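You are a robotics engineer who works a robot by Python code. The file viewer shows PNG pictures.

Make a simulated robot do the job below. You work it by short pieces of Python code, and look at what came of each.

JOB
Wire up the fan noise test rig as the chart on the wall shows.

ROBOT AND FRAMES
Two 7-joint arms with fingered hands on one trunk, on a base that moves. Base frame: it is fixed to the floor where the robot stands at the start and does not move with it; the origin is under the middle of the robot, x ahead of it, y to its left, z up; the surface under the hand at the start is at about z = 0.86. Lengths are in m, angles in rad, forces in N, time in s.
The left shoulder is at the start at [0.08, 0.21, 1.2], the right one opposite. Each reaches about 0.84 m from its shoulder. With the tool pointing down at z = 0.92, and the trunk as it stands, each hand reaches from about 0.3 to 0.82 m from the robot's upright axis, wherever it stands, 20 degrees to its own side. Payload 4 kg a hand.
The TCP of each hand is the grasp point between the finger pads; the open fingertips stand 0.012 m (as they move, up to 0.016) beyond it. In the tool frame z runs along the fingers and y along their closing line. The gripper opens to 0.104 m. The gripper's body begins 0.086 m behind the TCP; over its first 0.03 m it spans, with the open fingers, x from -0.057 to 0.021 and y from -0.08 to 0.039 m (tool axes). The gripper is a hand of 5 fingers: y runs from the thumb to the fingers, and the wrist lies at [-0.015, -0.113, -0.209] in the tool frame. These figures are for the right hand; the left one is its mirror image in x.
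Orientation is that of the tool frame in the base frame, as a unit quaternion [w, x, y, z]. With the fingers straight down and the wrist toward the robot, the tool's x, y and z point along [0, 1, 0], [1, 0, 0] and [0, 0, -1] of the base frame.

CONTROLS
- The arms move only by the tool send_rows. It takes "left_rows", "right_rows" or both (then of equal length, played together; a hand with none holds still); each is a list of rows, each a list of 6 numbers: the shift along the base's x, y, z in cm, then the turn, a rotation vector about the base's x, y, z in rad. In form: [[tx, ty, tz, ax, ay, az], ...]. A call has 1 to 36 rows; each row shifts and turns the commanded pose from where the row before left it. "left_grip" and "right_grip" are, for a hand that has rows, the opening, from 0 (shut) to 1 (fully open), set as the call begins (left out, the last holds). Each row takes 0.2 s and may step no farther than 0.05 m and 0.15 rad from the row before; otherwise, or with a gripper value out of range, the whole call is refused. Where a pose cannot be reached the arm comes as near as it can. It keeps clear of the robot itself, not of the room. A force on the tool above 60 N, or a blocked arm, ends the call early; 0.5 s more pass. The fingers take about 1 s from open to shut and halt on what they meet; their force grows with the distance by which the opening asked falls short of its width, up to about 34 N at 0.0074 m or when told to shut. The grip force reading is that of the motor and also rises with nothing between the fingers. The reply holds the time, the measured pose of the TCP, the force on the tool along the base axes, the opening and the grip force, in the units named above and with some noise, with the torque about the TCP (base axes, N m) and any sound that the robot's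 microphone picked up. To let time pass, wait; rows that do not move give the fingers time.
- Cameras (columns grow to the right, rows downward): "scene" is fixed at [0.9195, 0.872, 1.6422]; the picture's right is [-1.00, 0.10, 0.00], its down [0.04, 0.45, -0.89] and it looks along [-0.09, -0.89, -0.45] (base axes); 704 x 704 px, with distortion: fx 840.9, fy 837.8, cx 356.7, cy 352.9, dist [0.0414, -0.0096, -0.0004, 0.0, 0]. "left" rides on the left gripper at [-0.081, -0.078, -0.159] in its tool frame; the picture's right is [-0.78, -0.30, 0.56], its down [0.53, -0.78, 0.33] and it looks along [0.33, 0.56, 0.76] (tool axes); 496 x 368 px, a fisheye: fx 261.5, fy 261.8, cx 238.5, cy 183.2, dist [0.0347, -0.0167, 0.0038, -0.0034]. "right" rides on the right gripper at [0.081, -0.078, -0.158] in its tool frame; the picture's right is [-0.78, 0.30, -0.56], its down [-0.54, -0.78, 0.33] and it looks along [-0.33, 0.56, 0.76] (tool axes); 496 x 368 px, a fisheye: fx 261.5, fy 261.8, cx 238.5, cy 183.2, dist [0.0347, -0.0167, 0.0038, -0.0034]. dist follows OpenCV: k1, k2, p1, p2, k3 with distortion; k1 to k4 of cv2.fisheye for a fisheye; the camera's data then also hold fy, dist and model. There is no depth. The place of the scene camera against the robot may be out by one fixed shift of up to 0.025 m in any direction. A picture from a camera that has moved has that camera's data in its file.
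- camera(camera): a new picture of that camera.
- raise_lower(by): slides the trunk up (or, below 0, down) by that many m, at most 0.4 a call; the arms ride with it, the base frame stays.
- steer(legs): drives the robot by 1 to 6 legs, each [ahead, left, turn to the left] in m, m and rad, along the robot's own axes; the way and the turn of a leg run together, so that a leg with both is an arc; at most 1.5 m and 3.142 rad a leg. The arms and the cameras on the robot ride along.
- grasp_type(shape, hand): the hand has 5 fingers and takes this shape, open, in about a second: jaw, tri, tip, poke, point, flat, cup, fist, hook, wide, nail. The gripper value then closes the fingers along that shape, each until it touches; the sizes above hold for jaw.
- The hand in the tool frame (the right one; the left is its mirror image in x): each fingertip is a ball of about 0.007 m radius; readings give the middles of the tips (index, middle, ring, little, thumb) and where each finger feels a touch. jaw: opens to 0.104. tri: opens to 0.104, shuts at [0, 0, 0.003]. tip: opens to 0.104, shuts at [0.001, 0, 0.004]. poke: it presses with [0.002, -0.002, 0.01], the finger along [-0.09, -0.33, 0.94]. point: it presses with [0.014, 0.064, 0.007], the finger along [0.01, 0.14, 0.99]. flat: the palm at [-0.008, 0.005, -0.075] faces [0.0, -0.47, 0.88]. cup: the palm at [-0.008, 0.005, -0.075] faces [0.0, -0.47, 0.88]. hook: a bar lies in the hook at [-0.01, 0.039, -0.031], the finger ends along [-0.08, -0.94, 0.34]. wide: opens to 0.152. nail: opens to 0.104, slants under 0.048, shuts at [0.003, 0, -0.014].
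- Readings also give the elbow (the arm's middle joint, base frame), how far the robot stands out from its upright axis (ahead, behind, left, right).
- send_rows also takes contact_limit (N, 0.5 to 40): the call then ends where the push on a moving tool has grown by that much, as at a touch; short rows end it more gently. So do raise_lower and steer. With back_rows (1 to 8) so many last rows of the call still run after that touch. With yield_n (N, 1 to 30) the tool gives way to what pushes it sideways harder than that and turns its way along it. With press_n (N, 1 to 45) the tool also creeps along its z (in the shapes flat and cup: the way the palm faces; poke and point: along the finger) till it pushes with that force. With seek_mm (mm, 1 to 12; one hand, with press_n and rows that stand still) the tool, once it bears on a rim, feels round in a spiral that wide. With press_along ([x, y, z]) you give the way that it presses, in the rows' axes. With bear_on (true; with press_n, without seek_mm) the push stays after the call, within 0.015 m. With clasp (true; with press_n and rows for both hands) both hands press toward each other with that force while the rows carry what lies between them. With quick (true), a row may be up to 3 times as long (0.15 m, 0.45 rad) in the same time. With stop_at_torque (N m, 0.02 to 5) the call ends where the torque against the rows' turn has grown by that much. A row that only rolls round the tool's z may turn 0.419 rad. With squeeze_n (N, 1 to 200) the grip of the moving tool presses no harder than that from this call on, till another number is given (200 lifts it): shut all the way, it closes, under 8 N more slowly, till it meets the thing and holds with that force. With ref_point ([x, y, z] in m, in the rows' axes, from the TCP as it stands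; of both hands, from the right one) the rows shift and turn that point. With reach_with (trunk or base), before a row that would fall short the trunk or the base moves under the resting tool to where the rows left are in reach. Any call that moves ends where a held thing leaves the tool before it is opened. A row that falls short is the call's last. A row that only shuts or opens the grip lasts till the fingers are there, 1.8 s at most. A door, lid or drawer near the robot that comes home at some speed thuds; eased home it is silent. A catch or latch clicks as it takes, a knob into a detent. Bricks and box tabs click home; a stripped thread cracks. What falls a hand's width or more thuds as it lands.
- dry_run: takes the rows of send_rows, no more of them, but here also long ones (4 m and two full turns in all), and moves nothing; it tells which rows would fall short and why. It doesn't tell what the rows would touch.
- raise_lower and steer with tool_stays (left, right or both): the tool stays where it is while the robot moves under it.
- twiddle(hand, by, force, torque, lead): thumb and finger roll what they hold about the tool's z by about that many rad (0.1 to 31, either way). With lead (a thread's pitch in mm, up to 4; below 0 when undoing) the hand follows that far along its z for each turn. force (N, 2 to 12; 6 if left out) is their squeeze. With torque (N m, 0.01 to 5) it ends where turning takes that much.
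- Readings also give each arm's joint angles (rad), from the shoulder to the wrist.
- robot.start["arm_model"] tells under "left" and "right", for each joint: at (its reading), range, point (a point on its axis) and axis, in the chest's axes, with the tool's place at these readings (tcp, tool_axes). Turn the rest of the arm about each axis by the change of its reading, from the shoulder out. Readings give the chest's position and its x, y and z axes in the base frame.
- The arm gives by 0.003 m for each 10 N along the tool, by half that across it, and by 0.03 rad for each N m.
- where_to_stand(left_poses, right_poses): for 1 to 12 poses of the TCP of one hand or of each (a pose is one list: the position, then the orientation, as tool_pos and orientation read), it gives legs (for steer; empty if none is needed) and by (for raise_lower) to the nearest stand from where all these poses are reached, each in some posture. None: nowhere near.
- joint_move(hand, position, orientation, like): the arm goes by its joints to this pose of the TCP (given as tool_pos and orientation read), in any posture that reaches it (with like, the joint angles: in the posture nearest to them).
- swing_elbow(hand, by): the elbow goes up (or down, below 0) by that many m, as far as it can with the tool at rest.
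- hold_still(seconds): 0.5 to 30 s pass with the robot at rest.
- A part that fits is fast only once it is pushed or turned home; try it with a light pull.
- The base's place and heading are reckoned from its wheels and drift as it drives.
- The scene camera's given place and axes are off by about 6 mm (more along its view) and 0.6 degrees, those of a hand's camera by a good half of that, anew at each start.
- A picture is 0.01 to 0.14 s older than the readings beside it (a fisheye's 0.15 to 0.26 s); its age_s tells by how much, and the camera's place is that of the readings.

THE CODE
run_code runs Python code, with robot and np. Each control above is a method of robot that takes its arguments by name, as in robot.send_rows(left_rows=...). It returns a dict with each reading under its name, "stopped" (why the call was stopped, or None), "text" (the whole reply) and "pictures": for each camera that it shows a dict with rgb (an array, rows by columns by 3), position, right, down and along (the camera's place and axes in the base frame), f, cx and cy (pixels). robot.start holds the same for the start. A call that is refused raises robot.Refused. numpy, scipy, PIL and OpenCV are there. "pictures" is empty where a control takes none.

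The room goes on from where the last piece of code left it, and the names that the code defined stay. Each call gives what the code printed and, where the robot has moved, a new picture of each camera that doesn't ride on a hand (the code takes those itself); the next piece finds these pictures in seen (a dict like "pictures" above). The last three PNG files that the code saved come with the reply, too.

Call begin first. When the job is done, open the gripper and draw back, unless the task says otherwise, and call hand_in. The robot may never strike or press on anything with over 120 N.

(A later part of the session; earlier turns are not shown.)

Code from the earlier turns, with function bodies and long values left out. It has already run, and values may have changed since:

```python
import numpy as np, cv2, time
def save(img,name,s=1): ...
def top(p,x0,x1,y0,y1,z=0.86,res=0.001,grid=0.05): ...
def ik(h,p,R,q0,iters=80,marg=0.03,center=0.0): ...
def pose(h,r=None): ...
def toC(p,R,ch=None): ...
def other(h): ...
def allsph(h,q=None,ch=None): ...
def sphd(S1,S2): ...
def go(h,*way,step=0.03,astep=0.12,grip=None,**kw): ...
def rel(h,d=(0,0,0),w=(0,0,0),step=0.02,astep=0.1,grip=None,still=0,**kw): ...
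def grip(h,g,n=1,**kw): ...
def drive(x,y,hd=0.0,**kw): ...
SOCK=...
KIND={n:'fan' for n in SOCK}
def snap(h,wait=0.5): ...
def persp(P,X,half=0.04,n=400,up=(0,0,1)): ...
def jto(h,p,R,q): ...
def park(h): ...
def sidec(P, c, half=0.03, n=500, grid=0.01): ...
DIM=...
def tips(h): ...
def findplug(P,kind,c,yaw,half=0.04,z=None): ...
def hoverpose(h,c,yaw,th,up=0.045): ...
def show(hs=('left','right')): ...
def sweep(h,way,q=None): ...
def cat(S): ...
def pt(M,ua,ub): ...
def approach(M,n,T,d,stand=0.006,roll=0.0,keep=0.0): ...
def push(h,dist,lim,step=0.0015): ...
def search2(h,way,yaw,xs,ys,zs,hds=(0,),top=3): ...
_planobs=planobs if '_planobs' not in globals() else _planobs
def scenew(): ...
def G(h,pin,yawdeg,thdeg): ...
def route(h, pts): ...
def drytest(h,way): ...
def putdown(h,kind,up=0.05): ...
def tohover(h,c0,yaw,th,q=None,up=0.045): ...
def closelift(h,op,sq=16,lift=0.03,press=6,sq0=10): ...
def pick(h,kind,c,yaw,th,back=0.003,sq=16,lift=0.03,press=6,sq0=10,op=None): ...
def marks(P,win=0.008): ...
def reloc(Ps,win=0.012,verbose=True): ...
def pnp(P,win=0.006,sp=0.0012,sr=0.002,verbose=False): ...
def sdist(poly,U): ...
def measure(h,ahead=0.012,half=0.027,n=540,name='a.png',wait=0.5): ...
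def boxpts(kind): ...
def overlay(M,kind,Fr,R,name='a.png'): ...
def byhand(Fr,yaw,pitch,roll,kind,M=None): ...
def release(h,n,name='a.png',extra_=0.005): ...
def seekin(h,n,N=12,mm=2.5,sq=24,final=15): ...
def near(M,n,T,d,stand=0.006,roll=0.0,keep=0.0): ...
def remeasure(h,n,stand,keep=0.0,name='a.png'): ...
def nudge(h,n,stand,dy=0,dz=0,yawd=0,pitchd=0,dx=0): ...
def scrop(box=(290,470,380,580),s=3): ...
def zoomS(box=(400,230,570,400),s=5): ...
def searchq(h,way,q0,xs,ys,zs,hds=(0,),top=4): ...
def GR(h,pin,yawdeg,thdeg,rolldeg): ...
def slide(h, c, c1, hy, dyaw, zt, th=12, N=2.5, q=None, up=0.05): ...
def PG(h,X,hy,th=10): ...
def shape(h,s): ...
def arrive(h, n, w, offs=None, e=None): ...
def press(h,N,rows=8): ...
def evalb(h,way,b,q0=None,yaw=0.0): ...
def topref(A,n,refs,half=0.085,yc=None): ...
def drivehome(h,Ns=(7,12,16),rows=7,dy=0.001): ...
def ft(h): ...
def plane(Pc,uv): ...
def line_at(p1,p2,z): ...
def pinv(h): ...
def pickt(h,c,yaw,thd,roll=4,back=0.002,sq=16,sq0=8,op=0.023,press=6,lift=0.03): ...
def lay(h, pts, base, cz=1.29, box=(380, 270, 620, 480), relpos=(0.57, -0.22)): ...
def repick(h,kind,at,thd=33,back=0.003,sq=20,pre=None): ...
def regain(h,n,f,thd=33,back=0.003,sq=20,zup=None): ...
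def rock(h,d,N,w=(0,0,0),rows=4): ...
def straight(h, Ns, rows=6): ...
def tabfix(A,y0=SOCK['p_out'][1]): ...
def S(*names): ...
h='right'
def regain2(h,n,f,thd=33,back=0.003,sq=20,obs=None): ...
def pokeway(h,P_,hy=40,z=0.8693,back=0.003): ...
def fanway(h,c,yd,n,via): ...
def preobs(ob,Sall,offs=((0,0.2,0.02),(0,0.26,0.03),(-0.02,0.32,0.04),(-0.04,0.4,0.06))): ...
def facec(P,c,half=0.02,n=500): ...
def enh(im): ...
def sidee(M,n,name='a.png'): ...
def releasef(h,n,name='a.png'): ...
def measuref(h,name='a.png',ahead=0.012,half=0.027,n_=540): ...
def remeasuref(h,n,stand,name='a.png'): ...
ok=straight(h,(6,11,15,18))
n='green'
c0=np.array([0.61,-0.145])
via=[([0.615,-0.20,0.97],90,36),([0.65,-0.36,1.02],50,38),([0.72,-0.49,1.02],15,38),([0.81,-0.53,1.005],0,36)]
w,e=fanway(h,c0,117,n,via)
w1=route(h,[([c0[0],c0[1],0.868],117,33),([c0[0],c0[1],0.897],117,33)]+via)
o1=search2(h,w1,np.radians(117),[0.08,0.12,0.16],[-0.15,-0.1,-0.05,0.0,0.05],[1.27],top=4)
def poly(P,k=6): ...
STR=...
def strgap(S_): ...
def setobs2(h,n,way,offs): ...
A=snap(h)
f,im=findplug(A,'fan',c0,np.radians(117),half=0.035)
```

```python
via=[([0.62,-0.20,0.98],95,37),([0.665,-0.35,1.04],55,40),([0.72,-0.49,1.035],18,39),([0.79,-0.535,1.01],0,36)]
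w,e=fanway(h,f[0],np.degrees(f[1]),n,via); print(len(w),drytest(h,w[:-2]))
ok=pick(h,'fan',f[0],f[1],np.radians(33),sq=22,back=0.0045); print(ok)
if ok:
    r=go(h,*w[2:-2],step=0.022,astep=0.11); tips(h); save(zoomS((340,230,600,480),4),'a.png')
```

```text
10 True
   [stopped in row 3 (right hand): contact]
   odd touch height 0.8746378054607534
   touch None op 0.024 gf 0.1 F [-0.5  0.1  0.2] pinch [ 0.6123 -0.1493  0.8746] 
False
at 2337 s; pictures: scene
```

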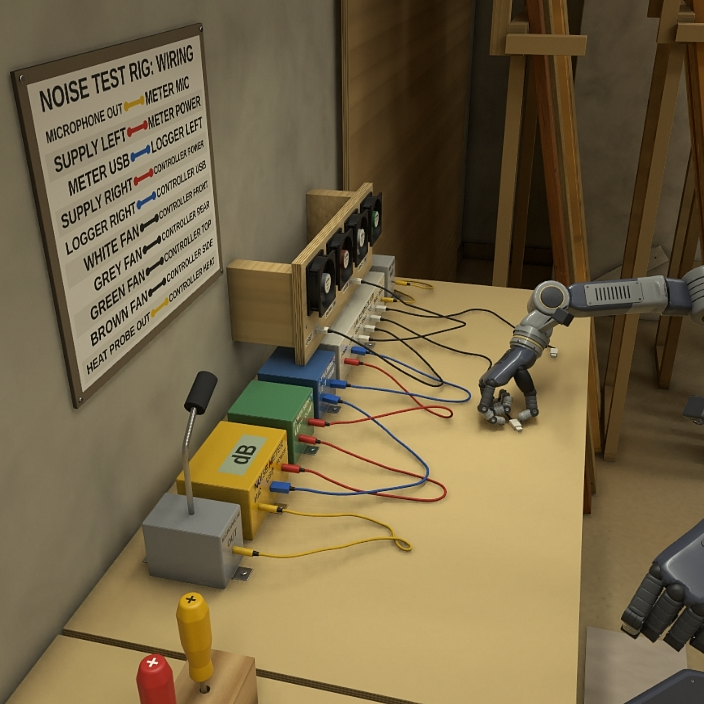

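```python
A=snap(h); save(persp(A,[f[0][0],f[0][1],0.865],0.05,600),'a.png')
r=rel(h,[0,0,-0.009],step=0.0015,contact_limit=3); tips(h)
```

```text
[stopped in row 6 (right hand): contact]
   touch [None, None, None, None, (-2.2, -22.0, -8.4)] op 0.0236 gf 0.0 F [-0.7 -0.6  1.2] pinch [ 0.6123 -0.1485  0.8676]
at 2339 s; pictures: scene, a.png
```

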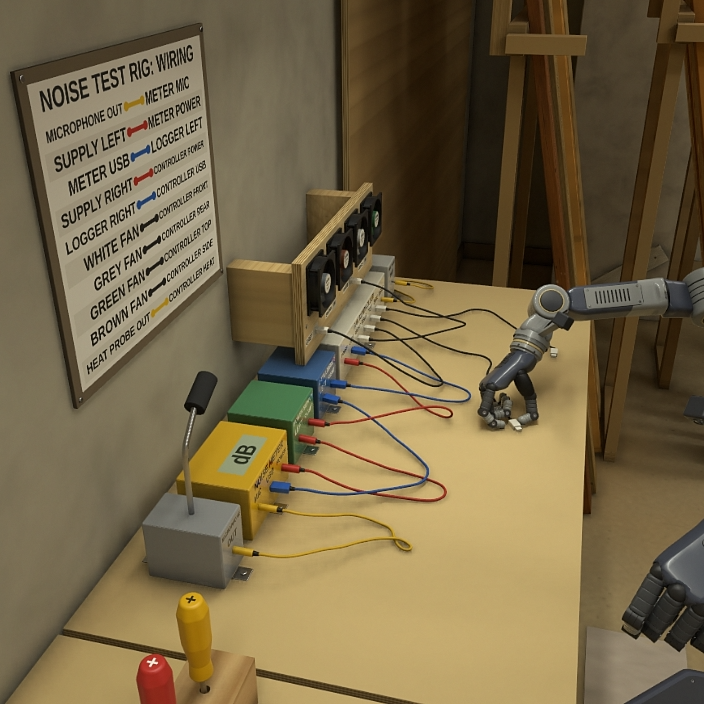

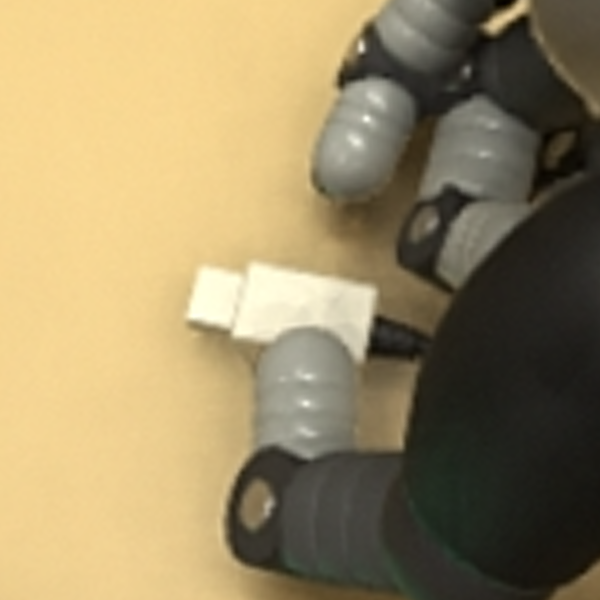

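```python
ok=closelift(h,0.024/0.104,22,0.03,6,10); print(ok)
if ok:
    r=go(h,*w[2:-2],step=0.022,astep=0.11); tips(h); save(zoomS((340,230,600,480),4),'a.png')
```

```text
touch [(0.4, 8.9, -11.2), None, (-34.0, 23.9, -29.0), (-49.6, 16.1, -38.9), (2.1, -10.1, -13.7)] op 0.012 gf 9.9 F [-0.2  0.   5.2] pinch [ 0.6119 -0.1486  0.8674] 
   touch [(0.8, 6.4, -10.4), None, None, None, (0.7, -7.2, -11.8)] op 0.0085 gf 10.0 F [ 1.4  0.3 -0.2] pinch [ 0.6108 -0.1496  0.8966] 
True
   touch [(2.6, 5.7, -10.0), None, None, None, (0.7, -7.7, -11.8)] op 0.0082 gf 10.0 F [-0.3 -0.3  0.9] pinch [ 0.7904 -0.5328  1.0078]
at 2349 s; pictures: scene, a.png
```

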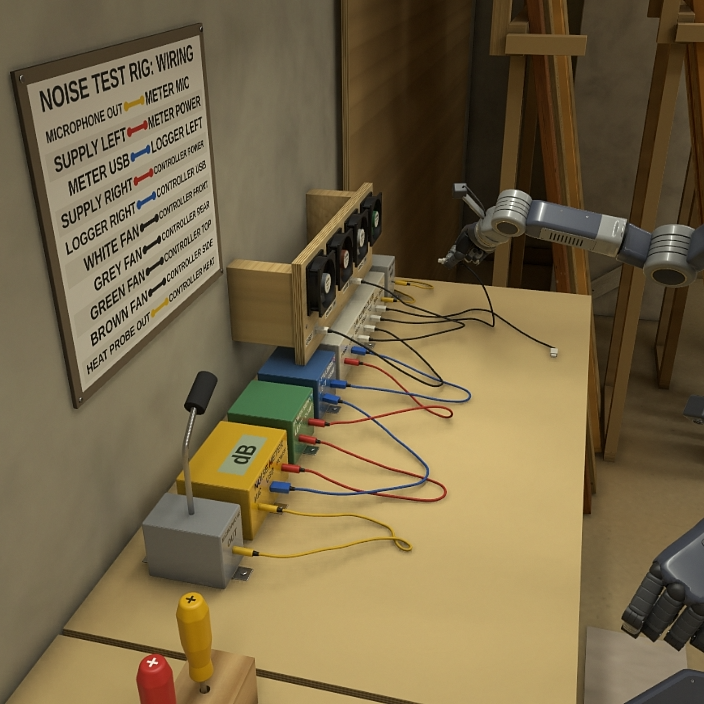

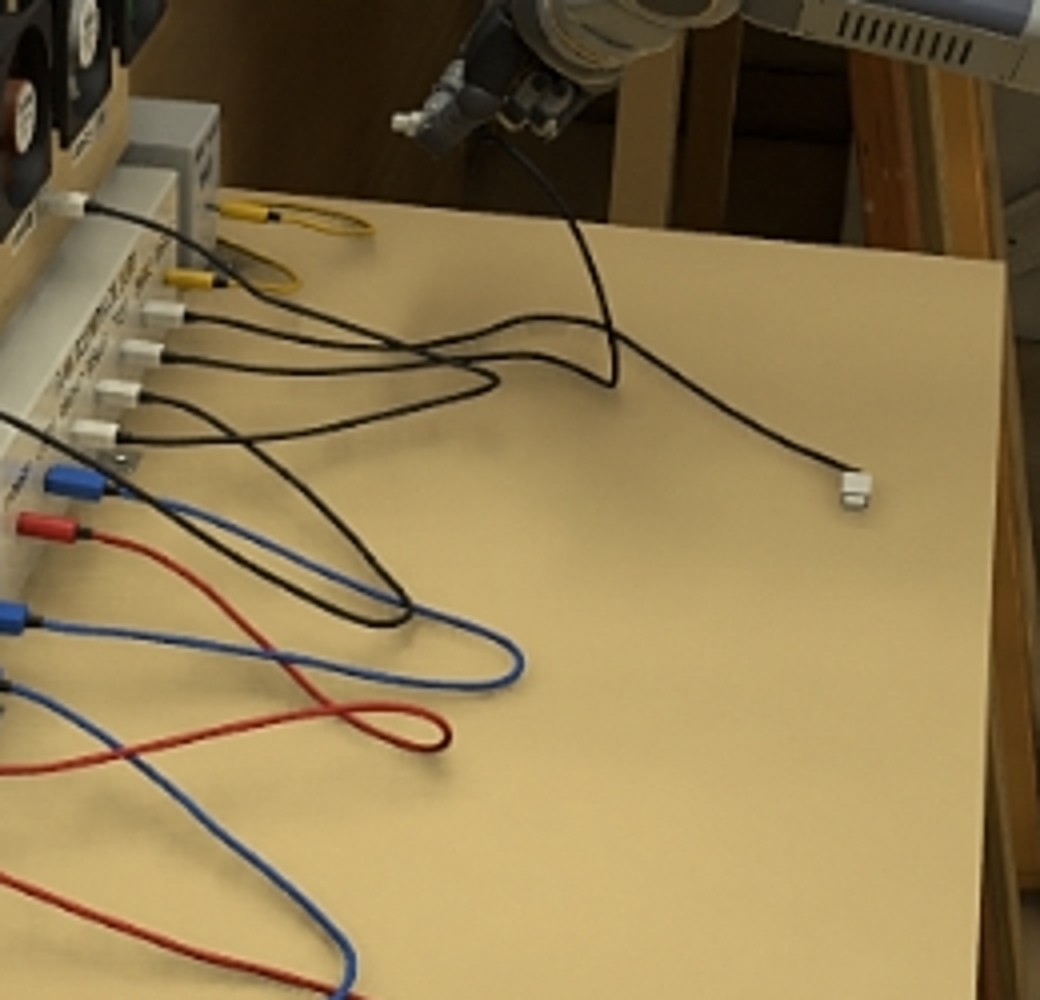

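```python
drive(0.262,-0.19,tool_stays='right'); tips(h)
A=snap(h,0.5); reloc([A],win=0.015)
go(h,w[-2],step=0.02); A=snap(h,0.5); reloc([A],win=0.012); print(marks(A).keys())
r=go(h,w[-1],step=0.012); setobs2(h,n,[w[-1],e],[(-0.05,0.25,0.06),(-0.06,0.28,0.07),(-0.06,0.33,0.08),(-0.08,0.3,0.09),(-0.08,0.38,0.1)]); M=measuref(h); save(np.hstack([M['A']['rgb'],M['B']['rgb']]),'b.png')
```

```text
touch [(1.4, 5.7, -10.9), None, None, None, (1.0, -7.8, -11.6)] op 0.0082 gf 10.4 F [-0.1 -0.2  0. ] pinch [ 0.7872 -0.5289  1.0101] 
reloc n=7 [ 5.9 -3.5  1.  -1.2] med px 0.17
reloc n=4 [-1.1 -0.8  0.3  0.2] med px 0.13
dict_keys(['green', 'c_topb', 'greena', 'c_heata'])
[((-0.08, 0.3, 0.09), np.float64(0.061)), ((-0.08, 0.3, 0.09), np.float64(0.046)), ((-0.08, 0.3, 0.09), np.float64(0.042)), ((-0.08, 0.38, 0.1), np.float64(0.034)), ((-0.08, 0.38, 0.1), np.float64(0.016)), ((-0.08, 0.38, 0.1), np.float64(0.014))]
   observer (-0.08, 0.3, 0.09) (417, 90) [ 0.7637 -0.3723  0.9907]
   touch [(2.1, 6.0, -11.1), None, None, None, (1.0, -7.8, -12.1)] op 0.0082 gf 9.5 F [ 0.7  0.1 -0.5] pinch [ 0.9225 -0.5354  0.9948] 
   side marks 0 c [ 0.9345 -0.5354  0.9918]
at 2366 s; pictures: scene, a.png, b.png
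```

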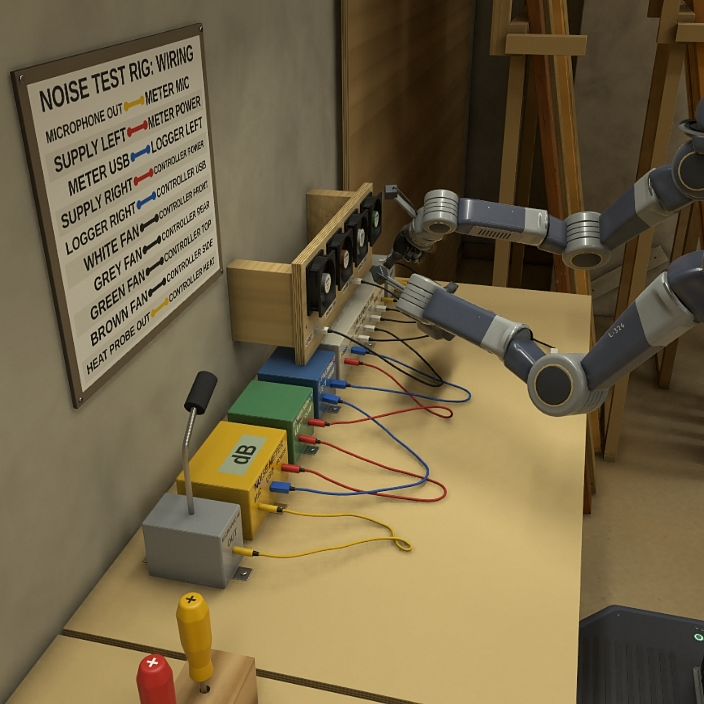

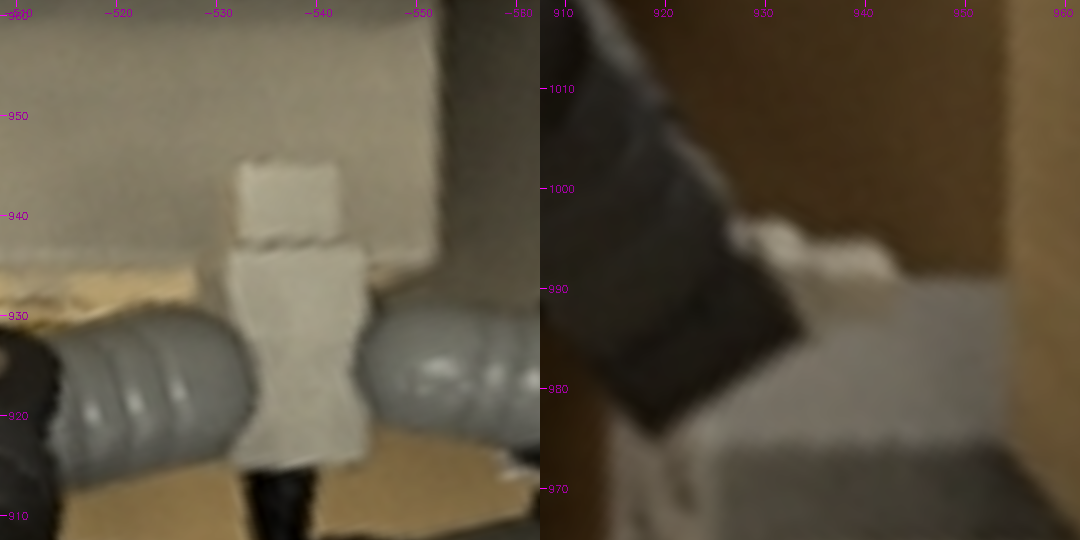

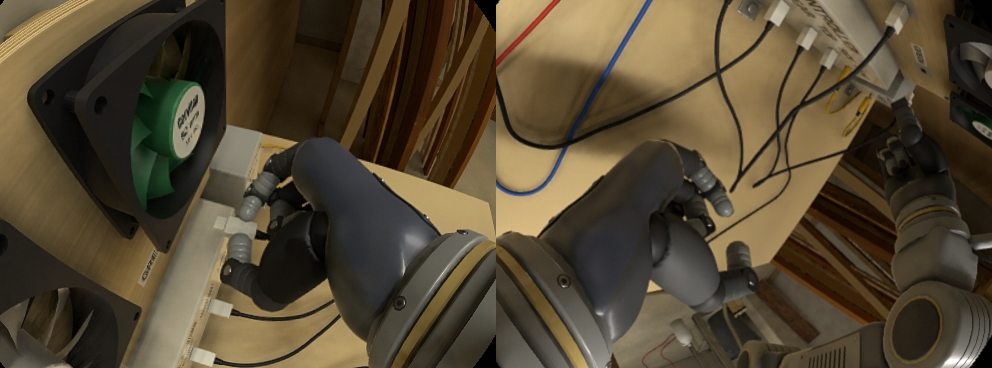

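```python
B_,nb=pnp(M['B'],win=0.02); print(nb,marks(M['B'],0.02).keys(),(B_['position']-M['B']['position'])*1000)
save(np.hstack([facec(A,SOCK[n]),sidec(M['B'],SOCK[n],0.02,500),sidec(B_,SOCK[n],0.02,500)]),'a.png')
```

```text
4 dict_keys(['green', 'c_topb', 'greena', 'c_sidea']) [1.2171 2.4282 1.0578]
at 2366 s; pictures: a.png
```

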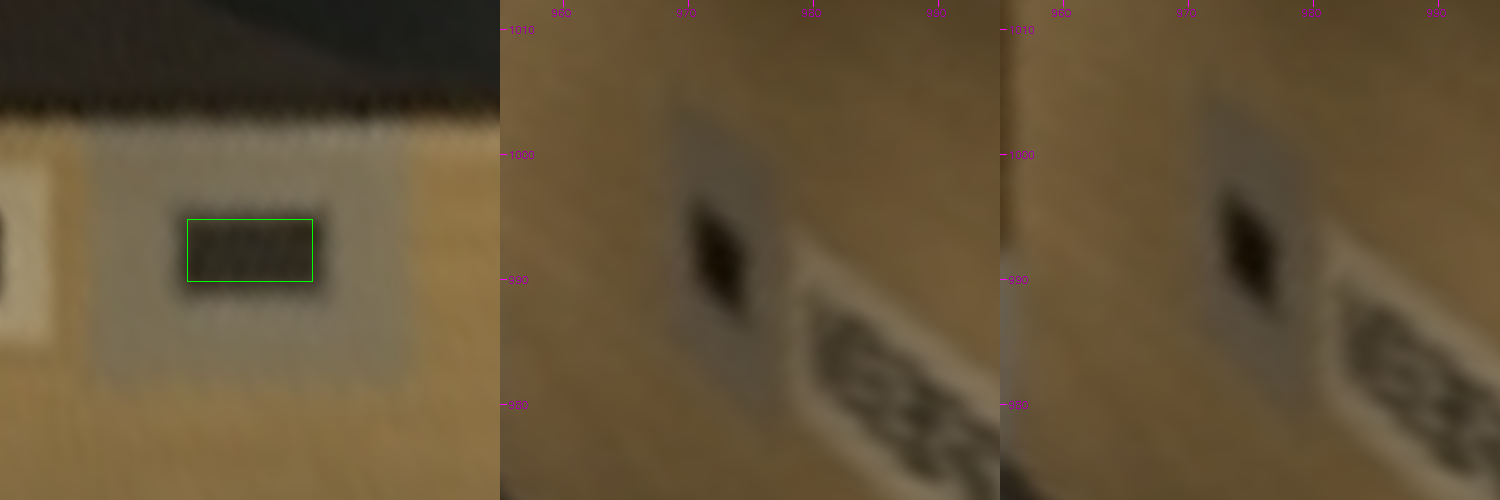

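```python
M['B']=B_
Fr=pt(M,(281,251),(824,268)); T,d,roll=byhand(Fr,1.5,0.0,0,'fan',M)
```

```text
pt [ 0.9363 -0.5365  0.9916] [array([0.2, 0. ]), array([ 0.1, -0.1])]
at 2366 s; pictures: b.png
```

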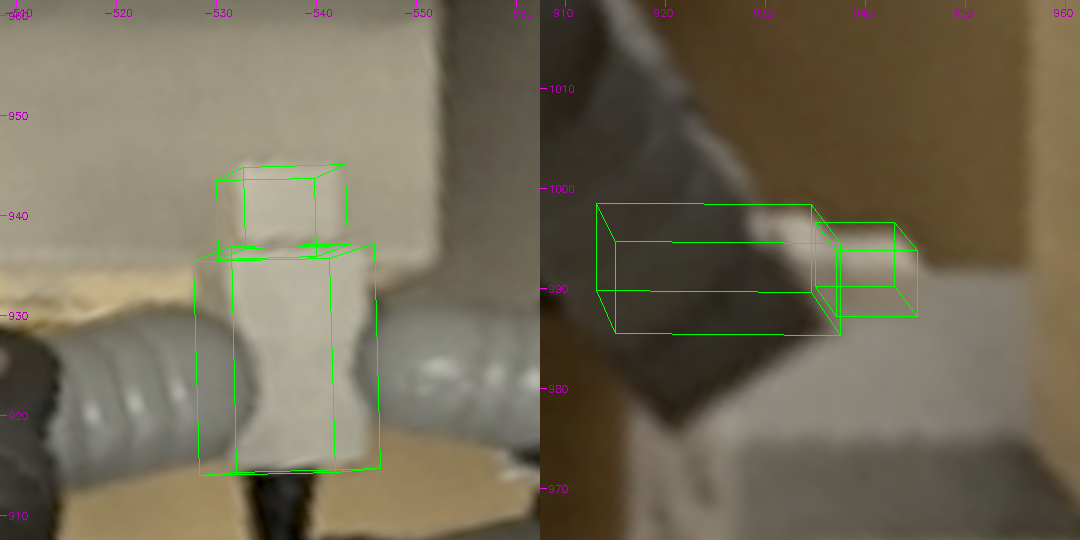

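```python
def remeasuref(h,n,stand,name='a.png'):
    kind=KIND[n]; B=snap(other(h)); A=snap(h,0); B,nb=pnp(B,win=0.02); tips(h); print('   side marks',nb)
    M=dict(A=A,B=B,c=SOCK[n]-[stand+0.008,0,0],half=0.02,n=520,h=h)
    overlay(M,kind,SOCK[n]-[stand+DIM[kind]['T'],0,0],np.eye(3),name); save(sidee(M,n),'b.png'); return M
T,d,roll=byhand(Fr+[0.0004,0.0001,-0.0008],1.2,-0.5,0,'fan')
if approach(M,n,T,d,stand=0.005): print(M['p1']+M['R1']@pinv(h)); M2=remeasuref(h,n,0.005)
```

```text
pitch -0.5 yaw 1.2 new tilt 34.4 clear 0.003
   observer aside 0.00 gap 0.087
   arrival error [-0.   1.2  1.2]
[ 0.9478 -0.5321  0.9961]
   touch [(1.9, 5.7, -11.4), None, None, None, (0.7, -8.1, -12.6)] op 0.0082 gf 9.6 F [-0.3  0.1 -0.1] pinch [ 0.9474 -0.5309  0.9975] 
   side marks 4
at 2368 s; pictures: scene, a.png, b.png
```

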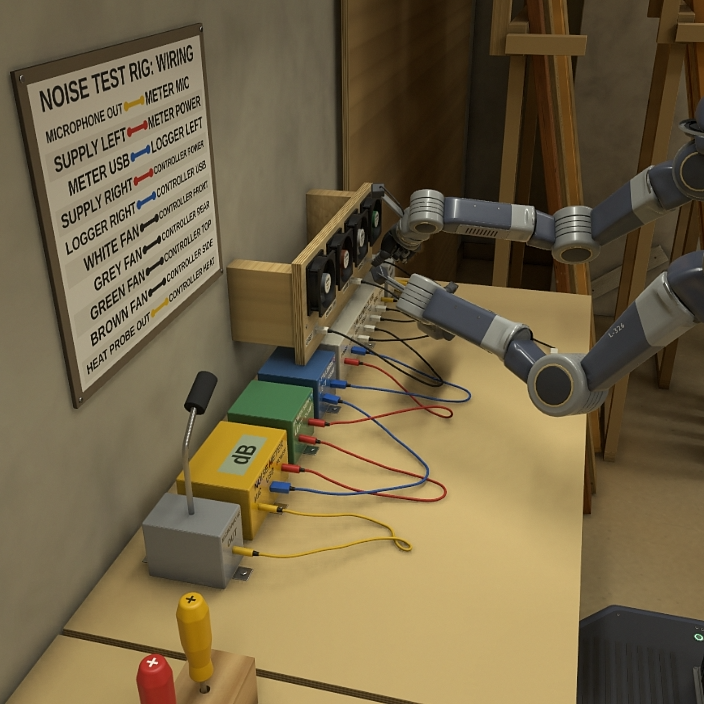

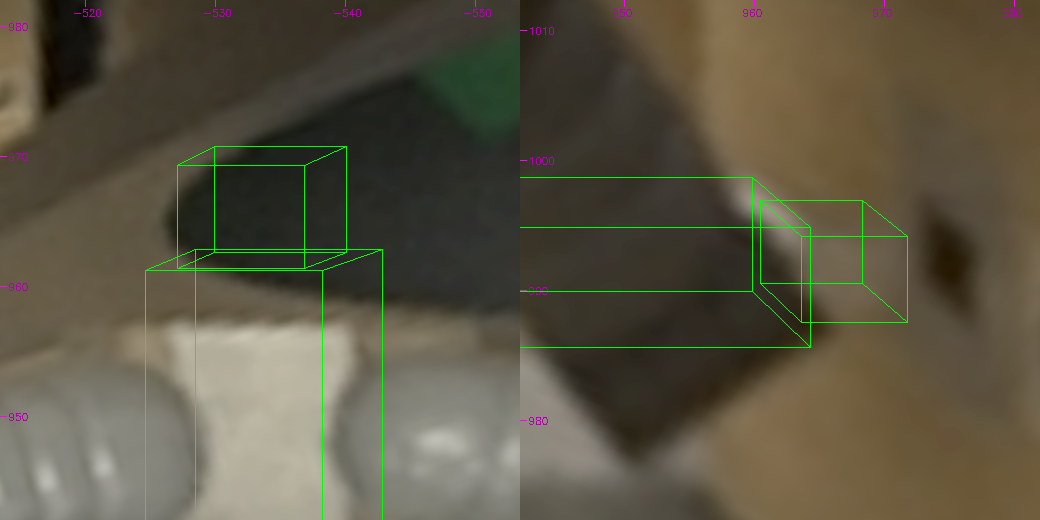

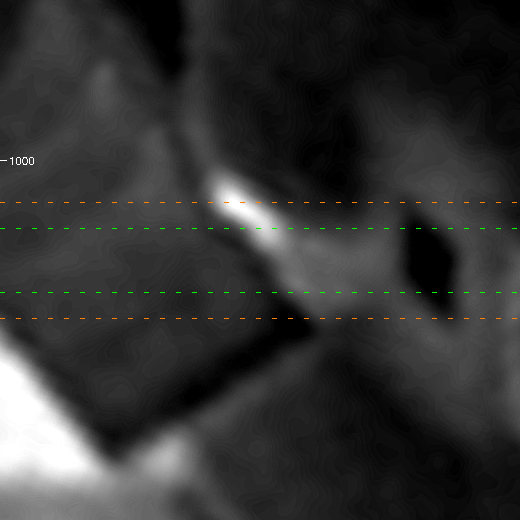

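```python
rel(h,[0,-0.0018,-0.001],still=2); M2=remeasuref(h,n,0.005)
```

```text
touch [(1.9, 5.9, -11.6), None, None, None, (1.6, -8.0, -11.8)] op 0.0082 gf 9.2 F [-0.1  0.4 -0.5] pinch [ 0.947  -0.5333  0.9958] 
   side marks 4
at 2369 s; pictures: scene, a.png, b.png
```

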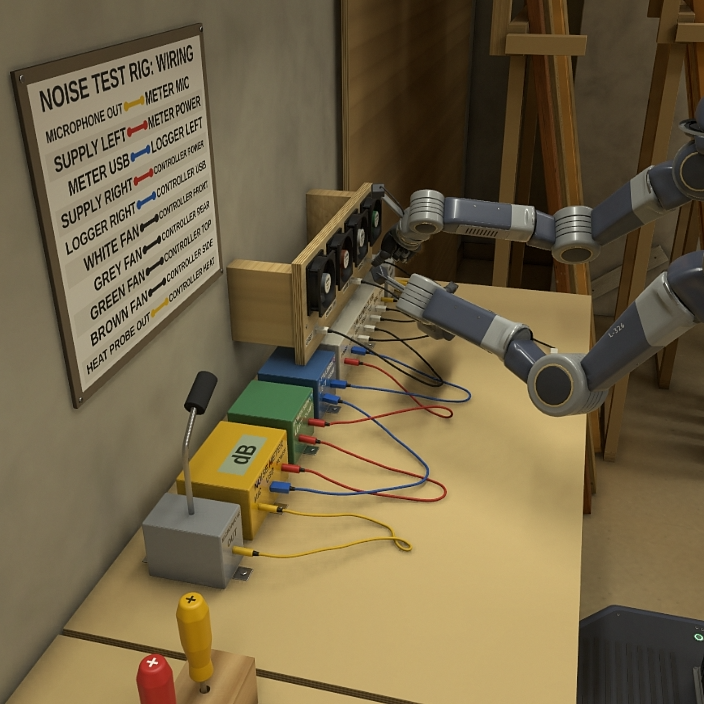

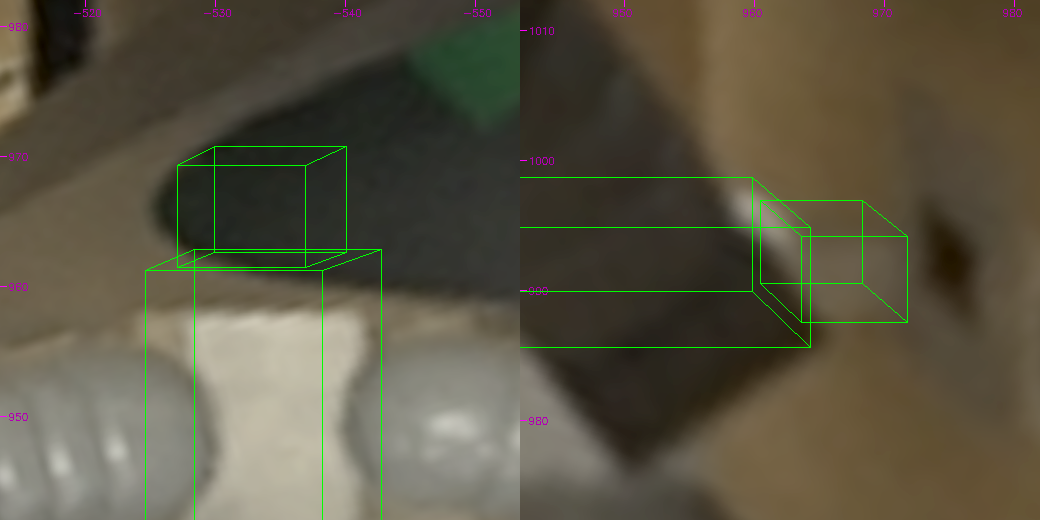

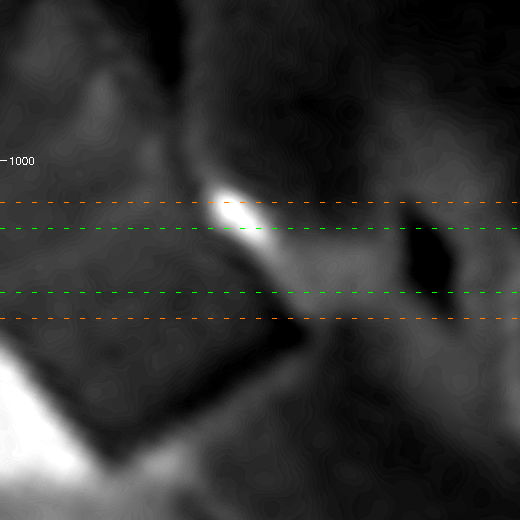

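```python
rel(h,[0,-0.0005,0.0],still=2); tips(h); m,r=push(h,0.012,2.5,step=0.0008); M2=remeasuref(h,n,0.005-m)
```

```text
touch [(1.7, 5.7, -10.7), None, None, None, (1.4, -8.5, -12.0)] op 0.0083 gf 10.0 F [-0.1  0.7 -0.2] pinch [ 0.9475 -0.5337  0.997 ] 
   [stopped in row 12 (right hand): contact]
   moved [7.2 1.8 0.8]
   touch [(1.0, 6.0, -10.3), None, None, None, (0.5, -7.8, -9.8)] op 0.0073 gf 17.7 F [-1.  -0.8  0.4] pinch [ 0.9547 -0.5319  0.9978] 
   touch [(3.2, 5.8, -12.0), None, None, None, (1.1, -6.7, -11.6)] op 0.0083 gf 9.4 F [-1.2 -0.5 -0.2] pinch [ 0.9534 -0.5348  0.9968] 
   side marks 4
at 2373 s; pictures: scene, a.png, b.png
```

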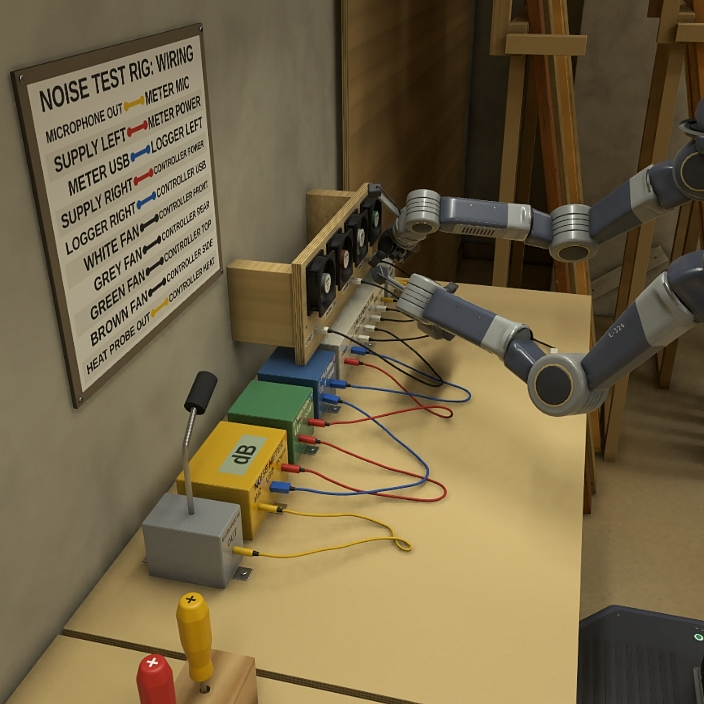

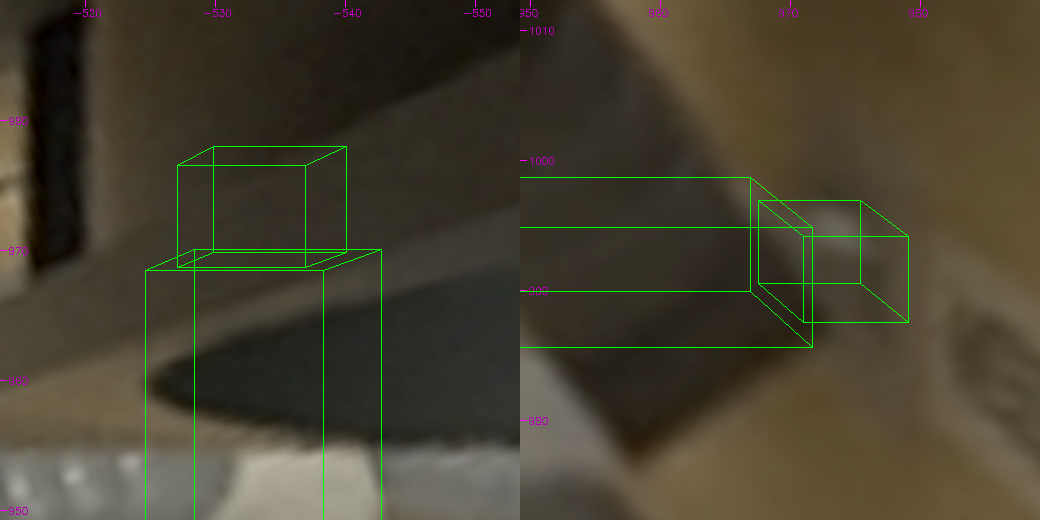

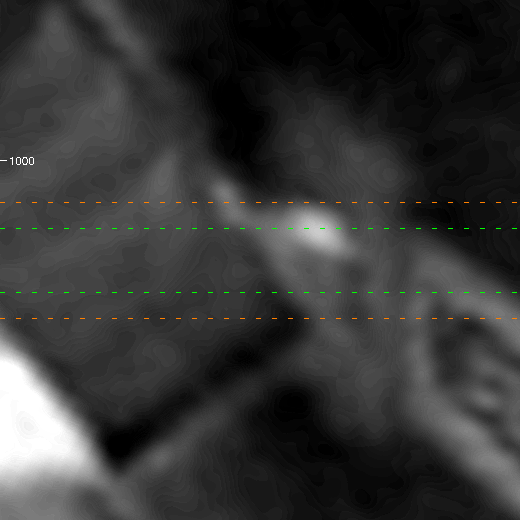

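```python
grip(h,0.0,squeeze_n=24); ok=straight(h,(6,11,15,18)); print(ok)
if ok:
    releasef(h,n); rel('left',[-0.05,0.08,0.09],step=0.04); rel(h,[-0.08,0.0,0.05],step=0.04); park('left')
    save(top(scenew(),0.45,1.0,-0.8,0.05,res=0.0008),'b.png')
else: M2=remeasuref(h,n,-0.008)
```

```text
N 6 moved [ 2.7 -0.1  0.5]
   touch [(0.3, 5.6, -8.3), None, None, None, (0.3, -8.2, -10.2)] op 0.0077 gf 24.1 F [-4.  -1.   0.6] pinch [ 0.9575 -0.533   0.9962] 
   N 11 moved [ 1.3 -1.1  0. ]
   touch [(0.4, 5.3, -7.9), None, None, None, (-0.8, -7.7, -10.5)] op 0.0078 gf 23.9 F [-7.8 -0.6  0.5] pinch [ 0.9588 -0.5341  0.9962] 
   N 15 moved [ 2.  -0.4  0.7]
   touch [(-1.6, 5.5, -7.2), None, None, None, (-0.9, -8.4, -10.3)] op 0.0081 gf 23.8 F [-12.7  -0.9   0.6] pinch [ 0.9607 -0.5344  0.9969] 
   [heard: snap]
   N 18 moved [ 5.6  1.1 -0.6]
   touch [(-0.7, 6.3, -8.7), None, None, None, (-1.2, -8.0, -9.9)] op 0.0081 gf 24.0 F [-11.8  -0.9   0.3] pinch [ 0.9664 -0.5333  0.9963] HEARD snap
True
at 2393 s; pictures: scene, a.png, b.png
```

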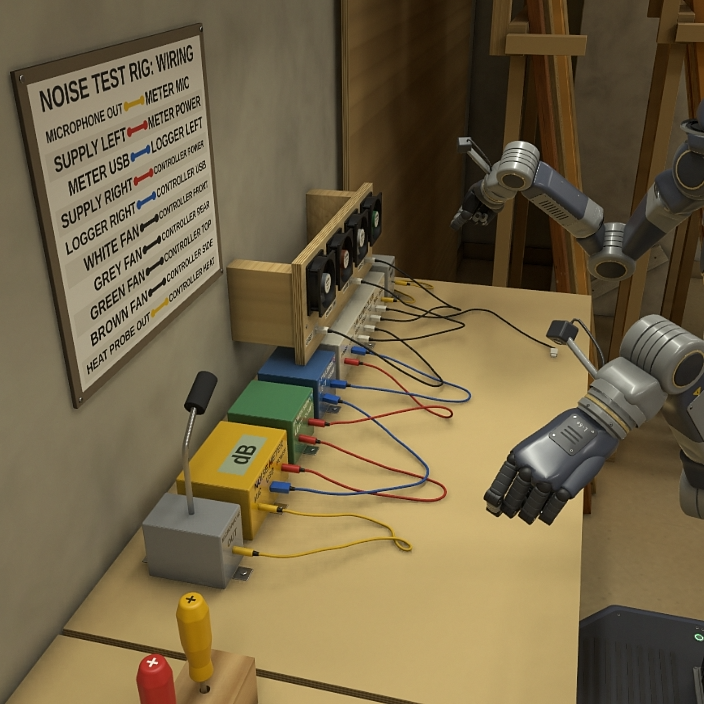

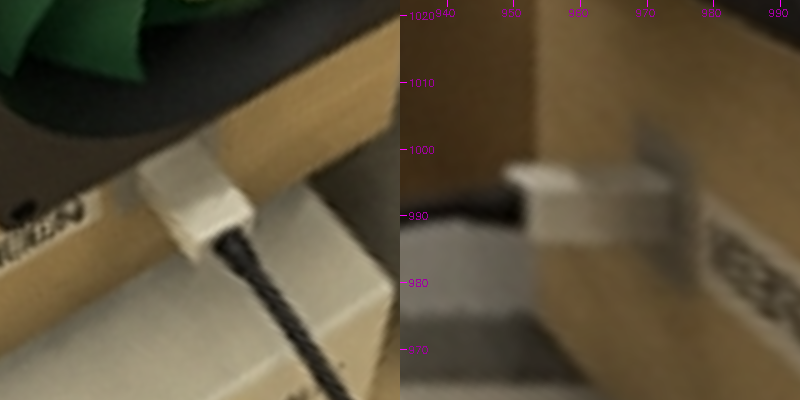

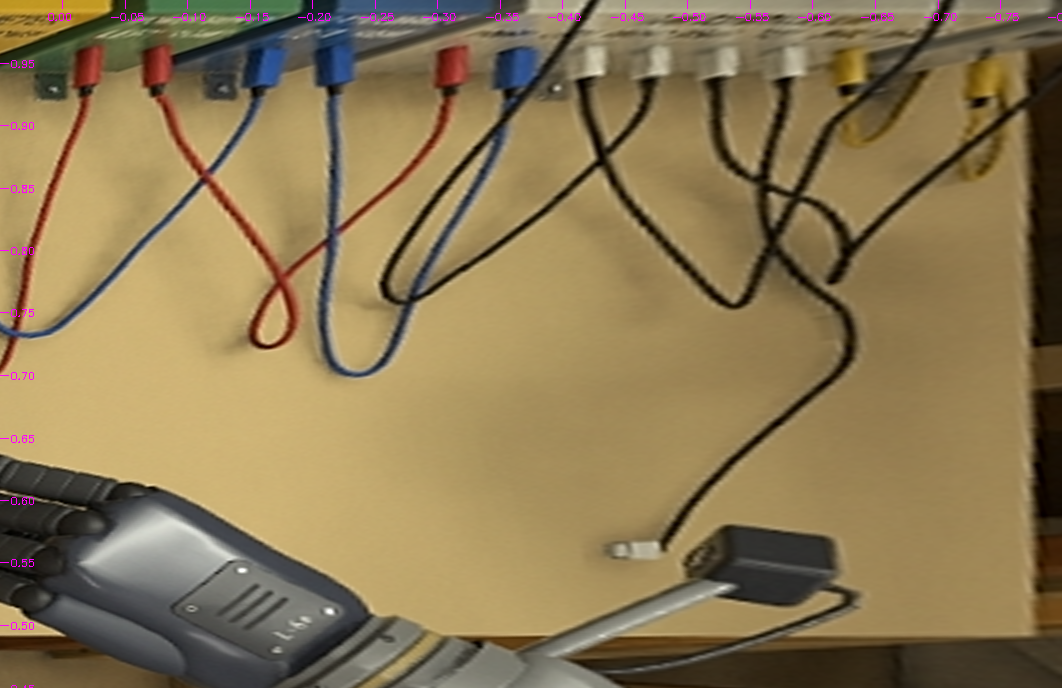

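```python
n='brown'; c0=np.array([0.5597,-0.44])
via=[([0.585,-0.40,0.935],70,35),([0.65,-0.335,0.965],35,36),([0.76,-0.298,0.995],8,36)]
w1=route(h,[([c0[0],c0[1],0.868],90,33),([c0[0],c0[1],0.897],90,33)]+via)
o1=search2(h,w1,np.radians(90),[0.04,0.08,0.12],[-0.2,-0.15,-0.1,-0.05,0.0],[1.27],top=3)
b=o1[0][1]; drive(b[0],b[1])
tohover(h,c0,np.radians(90),np.radians(33),o1[0][2]); show()
A=snap(h); reloc([A],win=0.015); f,im=findplug(A,'fan',c0,np.radians(90),half=0.035); save(im,'a.png'); save(A['rgb'],'b.png')
```

```text
plan right 0.39 (0.04, 0.0, 1.27, 0.0) [ 1.2   0.9  -1.15  0.74  1.7  -1.09 -0.64] [ 0.36  0.97 -0.85  0.95 -0.1  -1.28  2.02] m 0.50 q2 0.66 c 0.145
  plan right 0.37 (0.04, -0.05, 1.27, 0.0) [ 1.27  0.83 -1.24  0.96  1.61 -1.01 -0.48] [ 0.24  0.97 -0.82  0.93 -0.14 -1.34  2.09] m 0.49 q2 0.61 c 0.145
  plan right 0.34 (0.04, -0.1, 1.27, 0.0) [ 1.31  0.77 -1.33  1.13  1.52 -0.93 -0.33] [ 0.12  0.99 -0.8   0.88 -0.17 -1.39  2.15] m 0.51 q2 0.57 c 0.145
t 2402.8 base [ 0.0412 -0.0034  0.0004] cz 1.2717
  left [0.3695 0.536  1.0595] z [ 0.33 -0.02 -0.95] F [-0.4  0.3 -0.3] op 0.0215 q [ 1.59  0.44 -0.49  2.08  0.47 -1.6   0.25]
  right [ 0.5473 -0.4646  0.8917] z [ 0.    0.54 -0.84] F [-0.3  0.  -0.2] op 0.021 q [ 1.29  0.93 -1.1   0.84  1.63 -1.2  -0.59]
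reloc n=3 [-7.3  3.4 -0.4  0.7] med px 0.35
   plug fan [ 0.5591 -0.4405] yaw 91.0 len 30.0 wid 15.0
at 2403 s; pictures: scene, a.png, b.png
```

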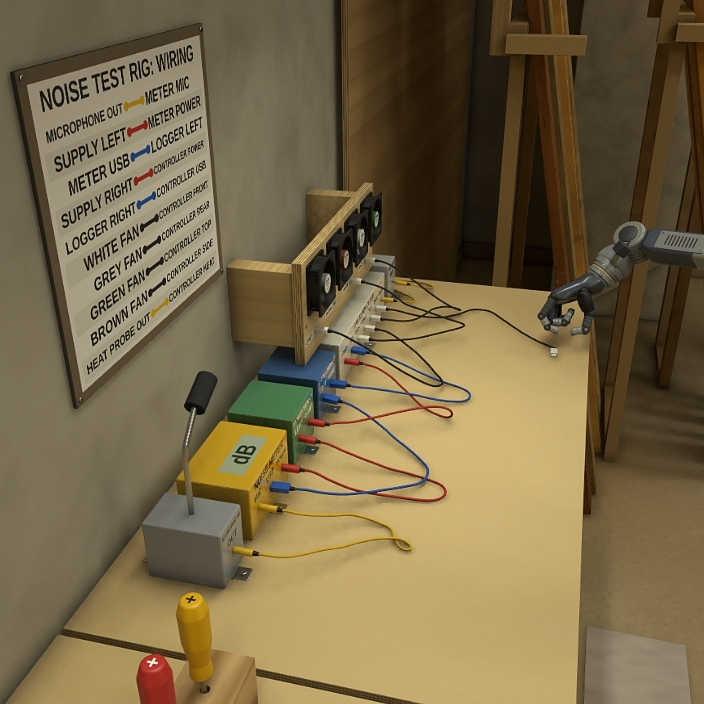

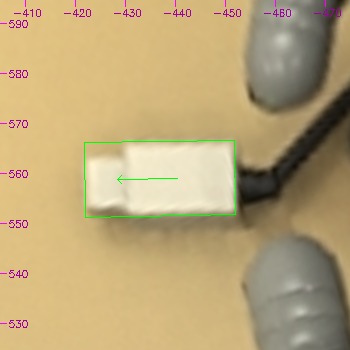

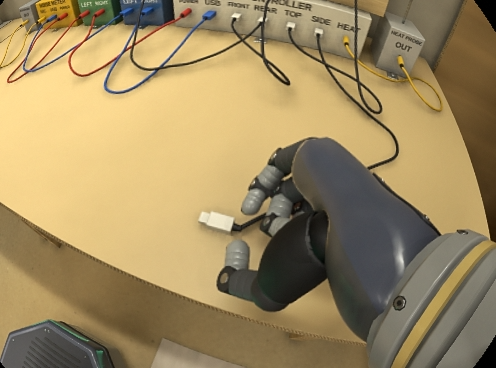

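```python
w,e=fanway(h,f[0],np.degrees(f[1]),n,via); print(len(w),drytest(h,w[:-2]))
ok=pick(h,'fan',f[0],f[1],np.radians(33),sq=22,back=0.0045); print(ok)
if ok:
    r=go(h,*w[2:-2],step=0.02,astep=0.11); tips(h); drive(0.26,0.05,tool_stays='right'); A=snap(h,0.5); reloc([A],win=0.015); tips(h); save(zoomS((340,230,600,480),4),'a.png'); save(A['rgb'],'b.png')
```

```text
8 True
   [stopped in row 5 (right hand): contact]
   touch [(1.7, 5.2, -9.2), None, None, None, (0.9, -8.1, -10.8)] op 0.0088 gf 10.2 F [ 1.1 -0.4  5.5] pinch [ 0.5604 -0.4467  0.8707] 
   touch [(1.6, 6.1, -7.8), None, None, None, (-1.0, -7.5, -9.1)] op 0.0065 gf 22.8 F [-0.   0.4 -0.7] pinch [ 0.5599 -0.4457  0.8963] 
True
   touch [(1.4, 4.2, -8.3), None, None, None, (-0.5, -8.9, -7.9)] op 0.0063 gf 22.0 F [ 0.1 -0.3  0.8] pinch [ 0.759  -0.2984  0.9949] 
reloc n=13 [5.  0.8 1.1 0.1] med px 0.09
   touch [(0.4, 6.0, -7.0), None, None, None, (-1.7, -7.5, -9.1)] op 0.0059 gf 22.2 F [-0.3  0.2  0.1] pinch [ 0.7614 -0.2987  0.9983]
at 2421 s; pictures: scene, a.png, b.png
```

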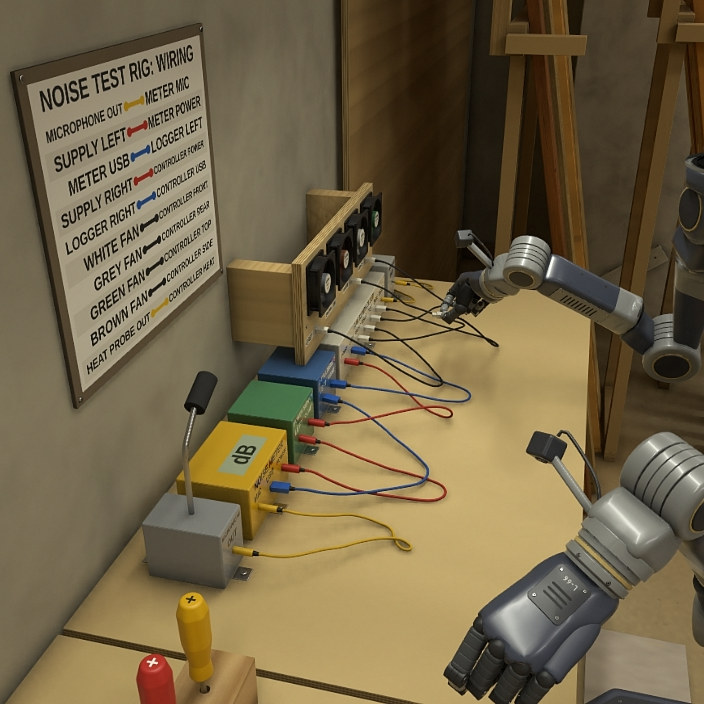

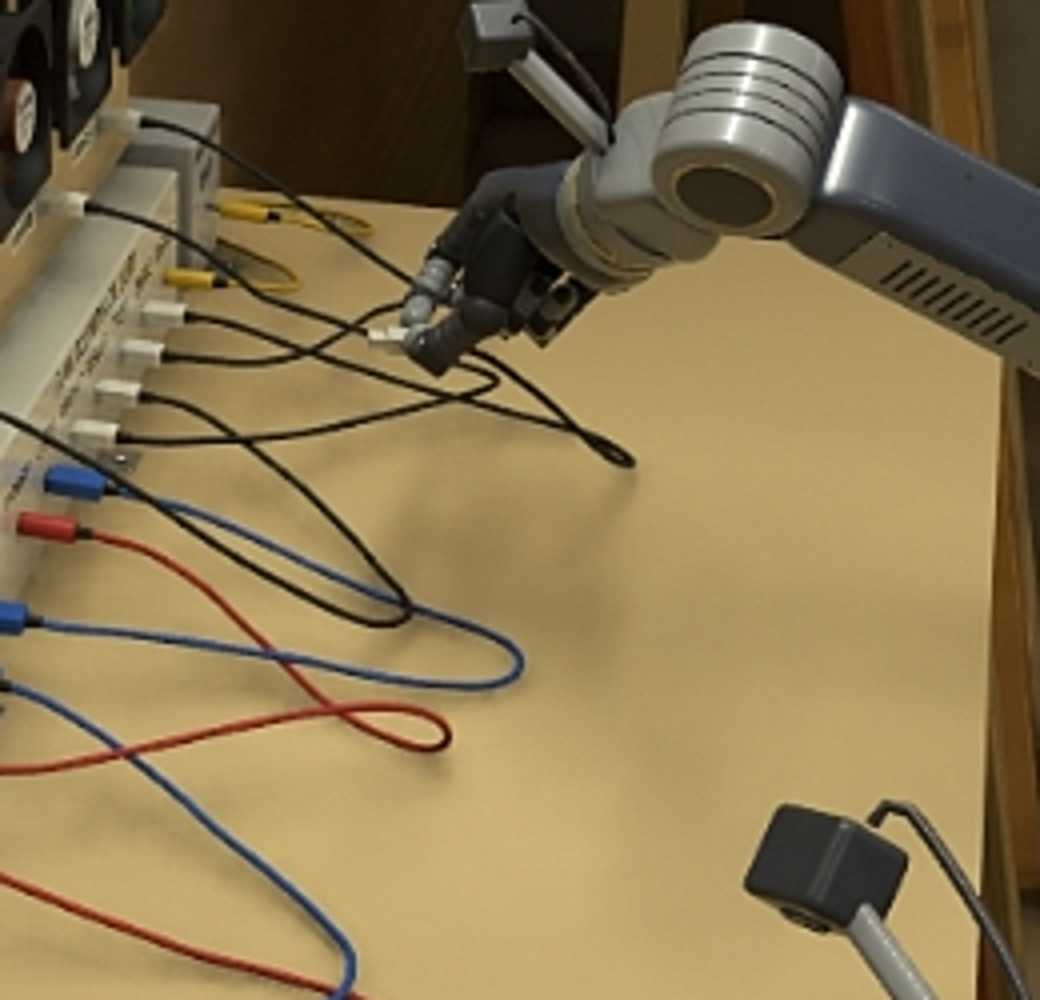

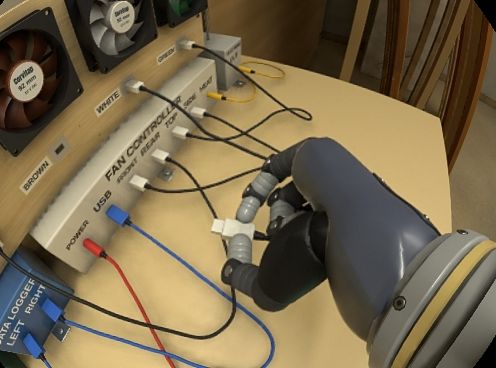

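```python
ww=[G(h,[0.725,-0.335,0.94],0,33),G(h,[0.715,-0.345,0.893],0,31)]
print(drytest(h,ww)); go(h,*ww,step=0.025,grip=0.0,squeeze_n=12); tips(h); putdown(h,'fan',up=0.02)
c0=np.array([0.718,-0.345]); go(h,hoverpose(h,c0,np.radians(5),np.radians(33)),step=0.02)
A=snap(h); f,im=findplug(A,'fan',c0,np.radians(10),half=0.035); save(im,'a.png'); save(A['rgb'],'b.png')
```

```text
True
   touch [(-0.7, 5.1, -7.1), None, None, None, (-0.6, -9.2, -7.1)] op 0.0053 gf 12.0 F [-0.4 -0.2  0.5] pinch [ 0.7147 -0.3449  0.8915] 
   [stopped in row 2 (right hand): contact]
   plug fan [ 0.7273 -0.3418] yaw 46.5 len 31.3 wid 15.0
at 2428 s; pictures: scene, a.png, b.png
```

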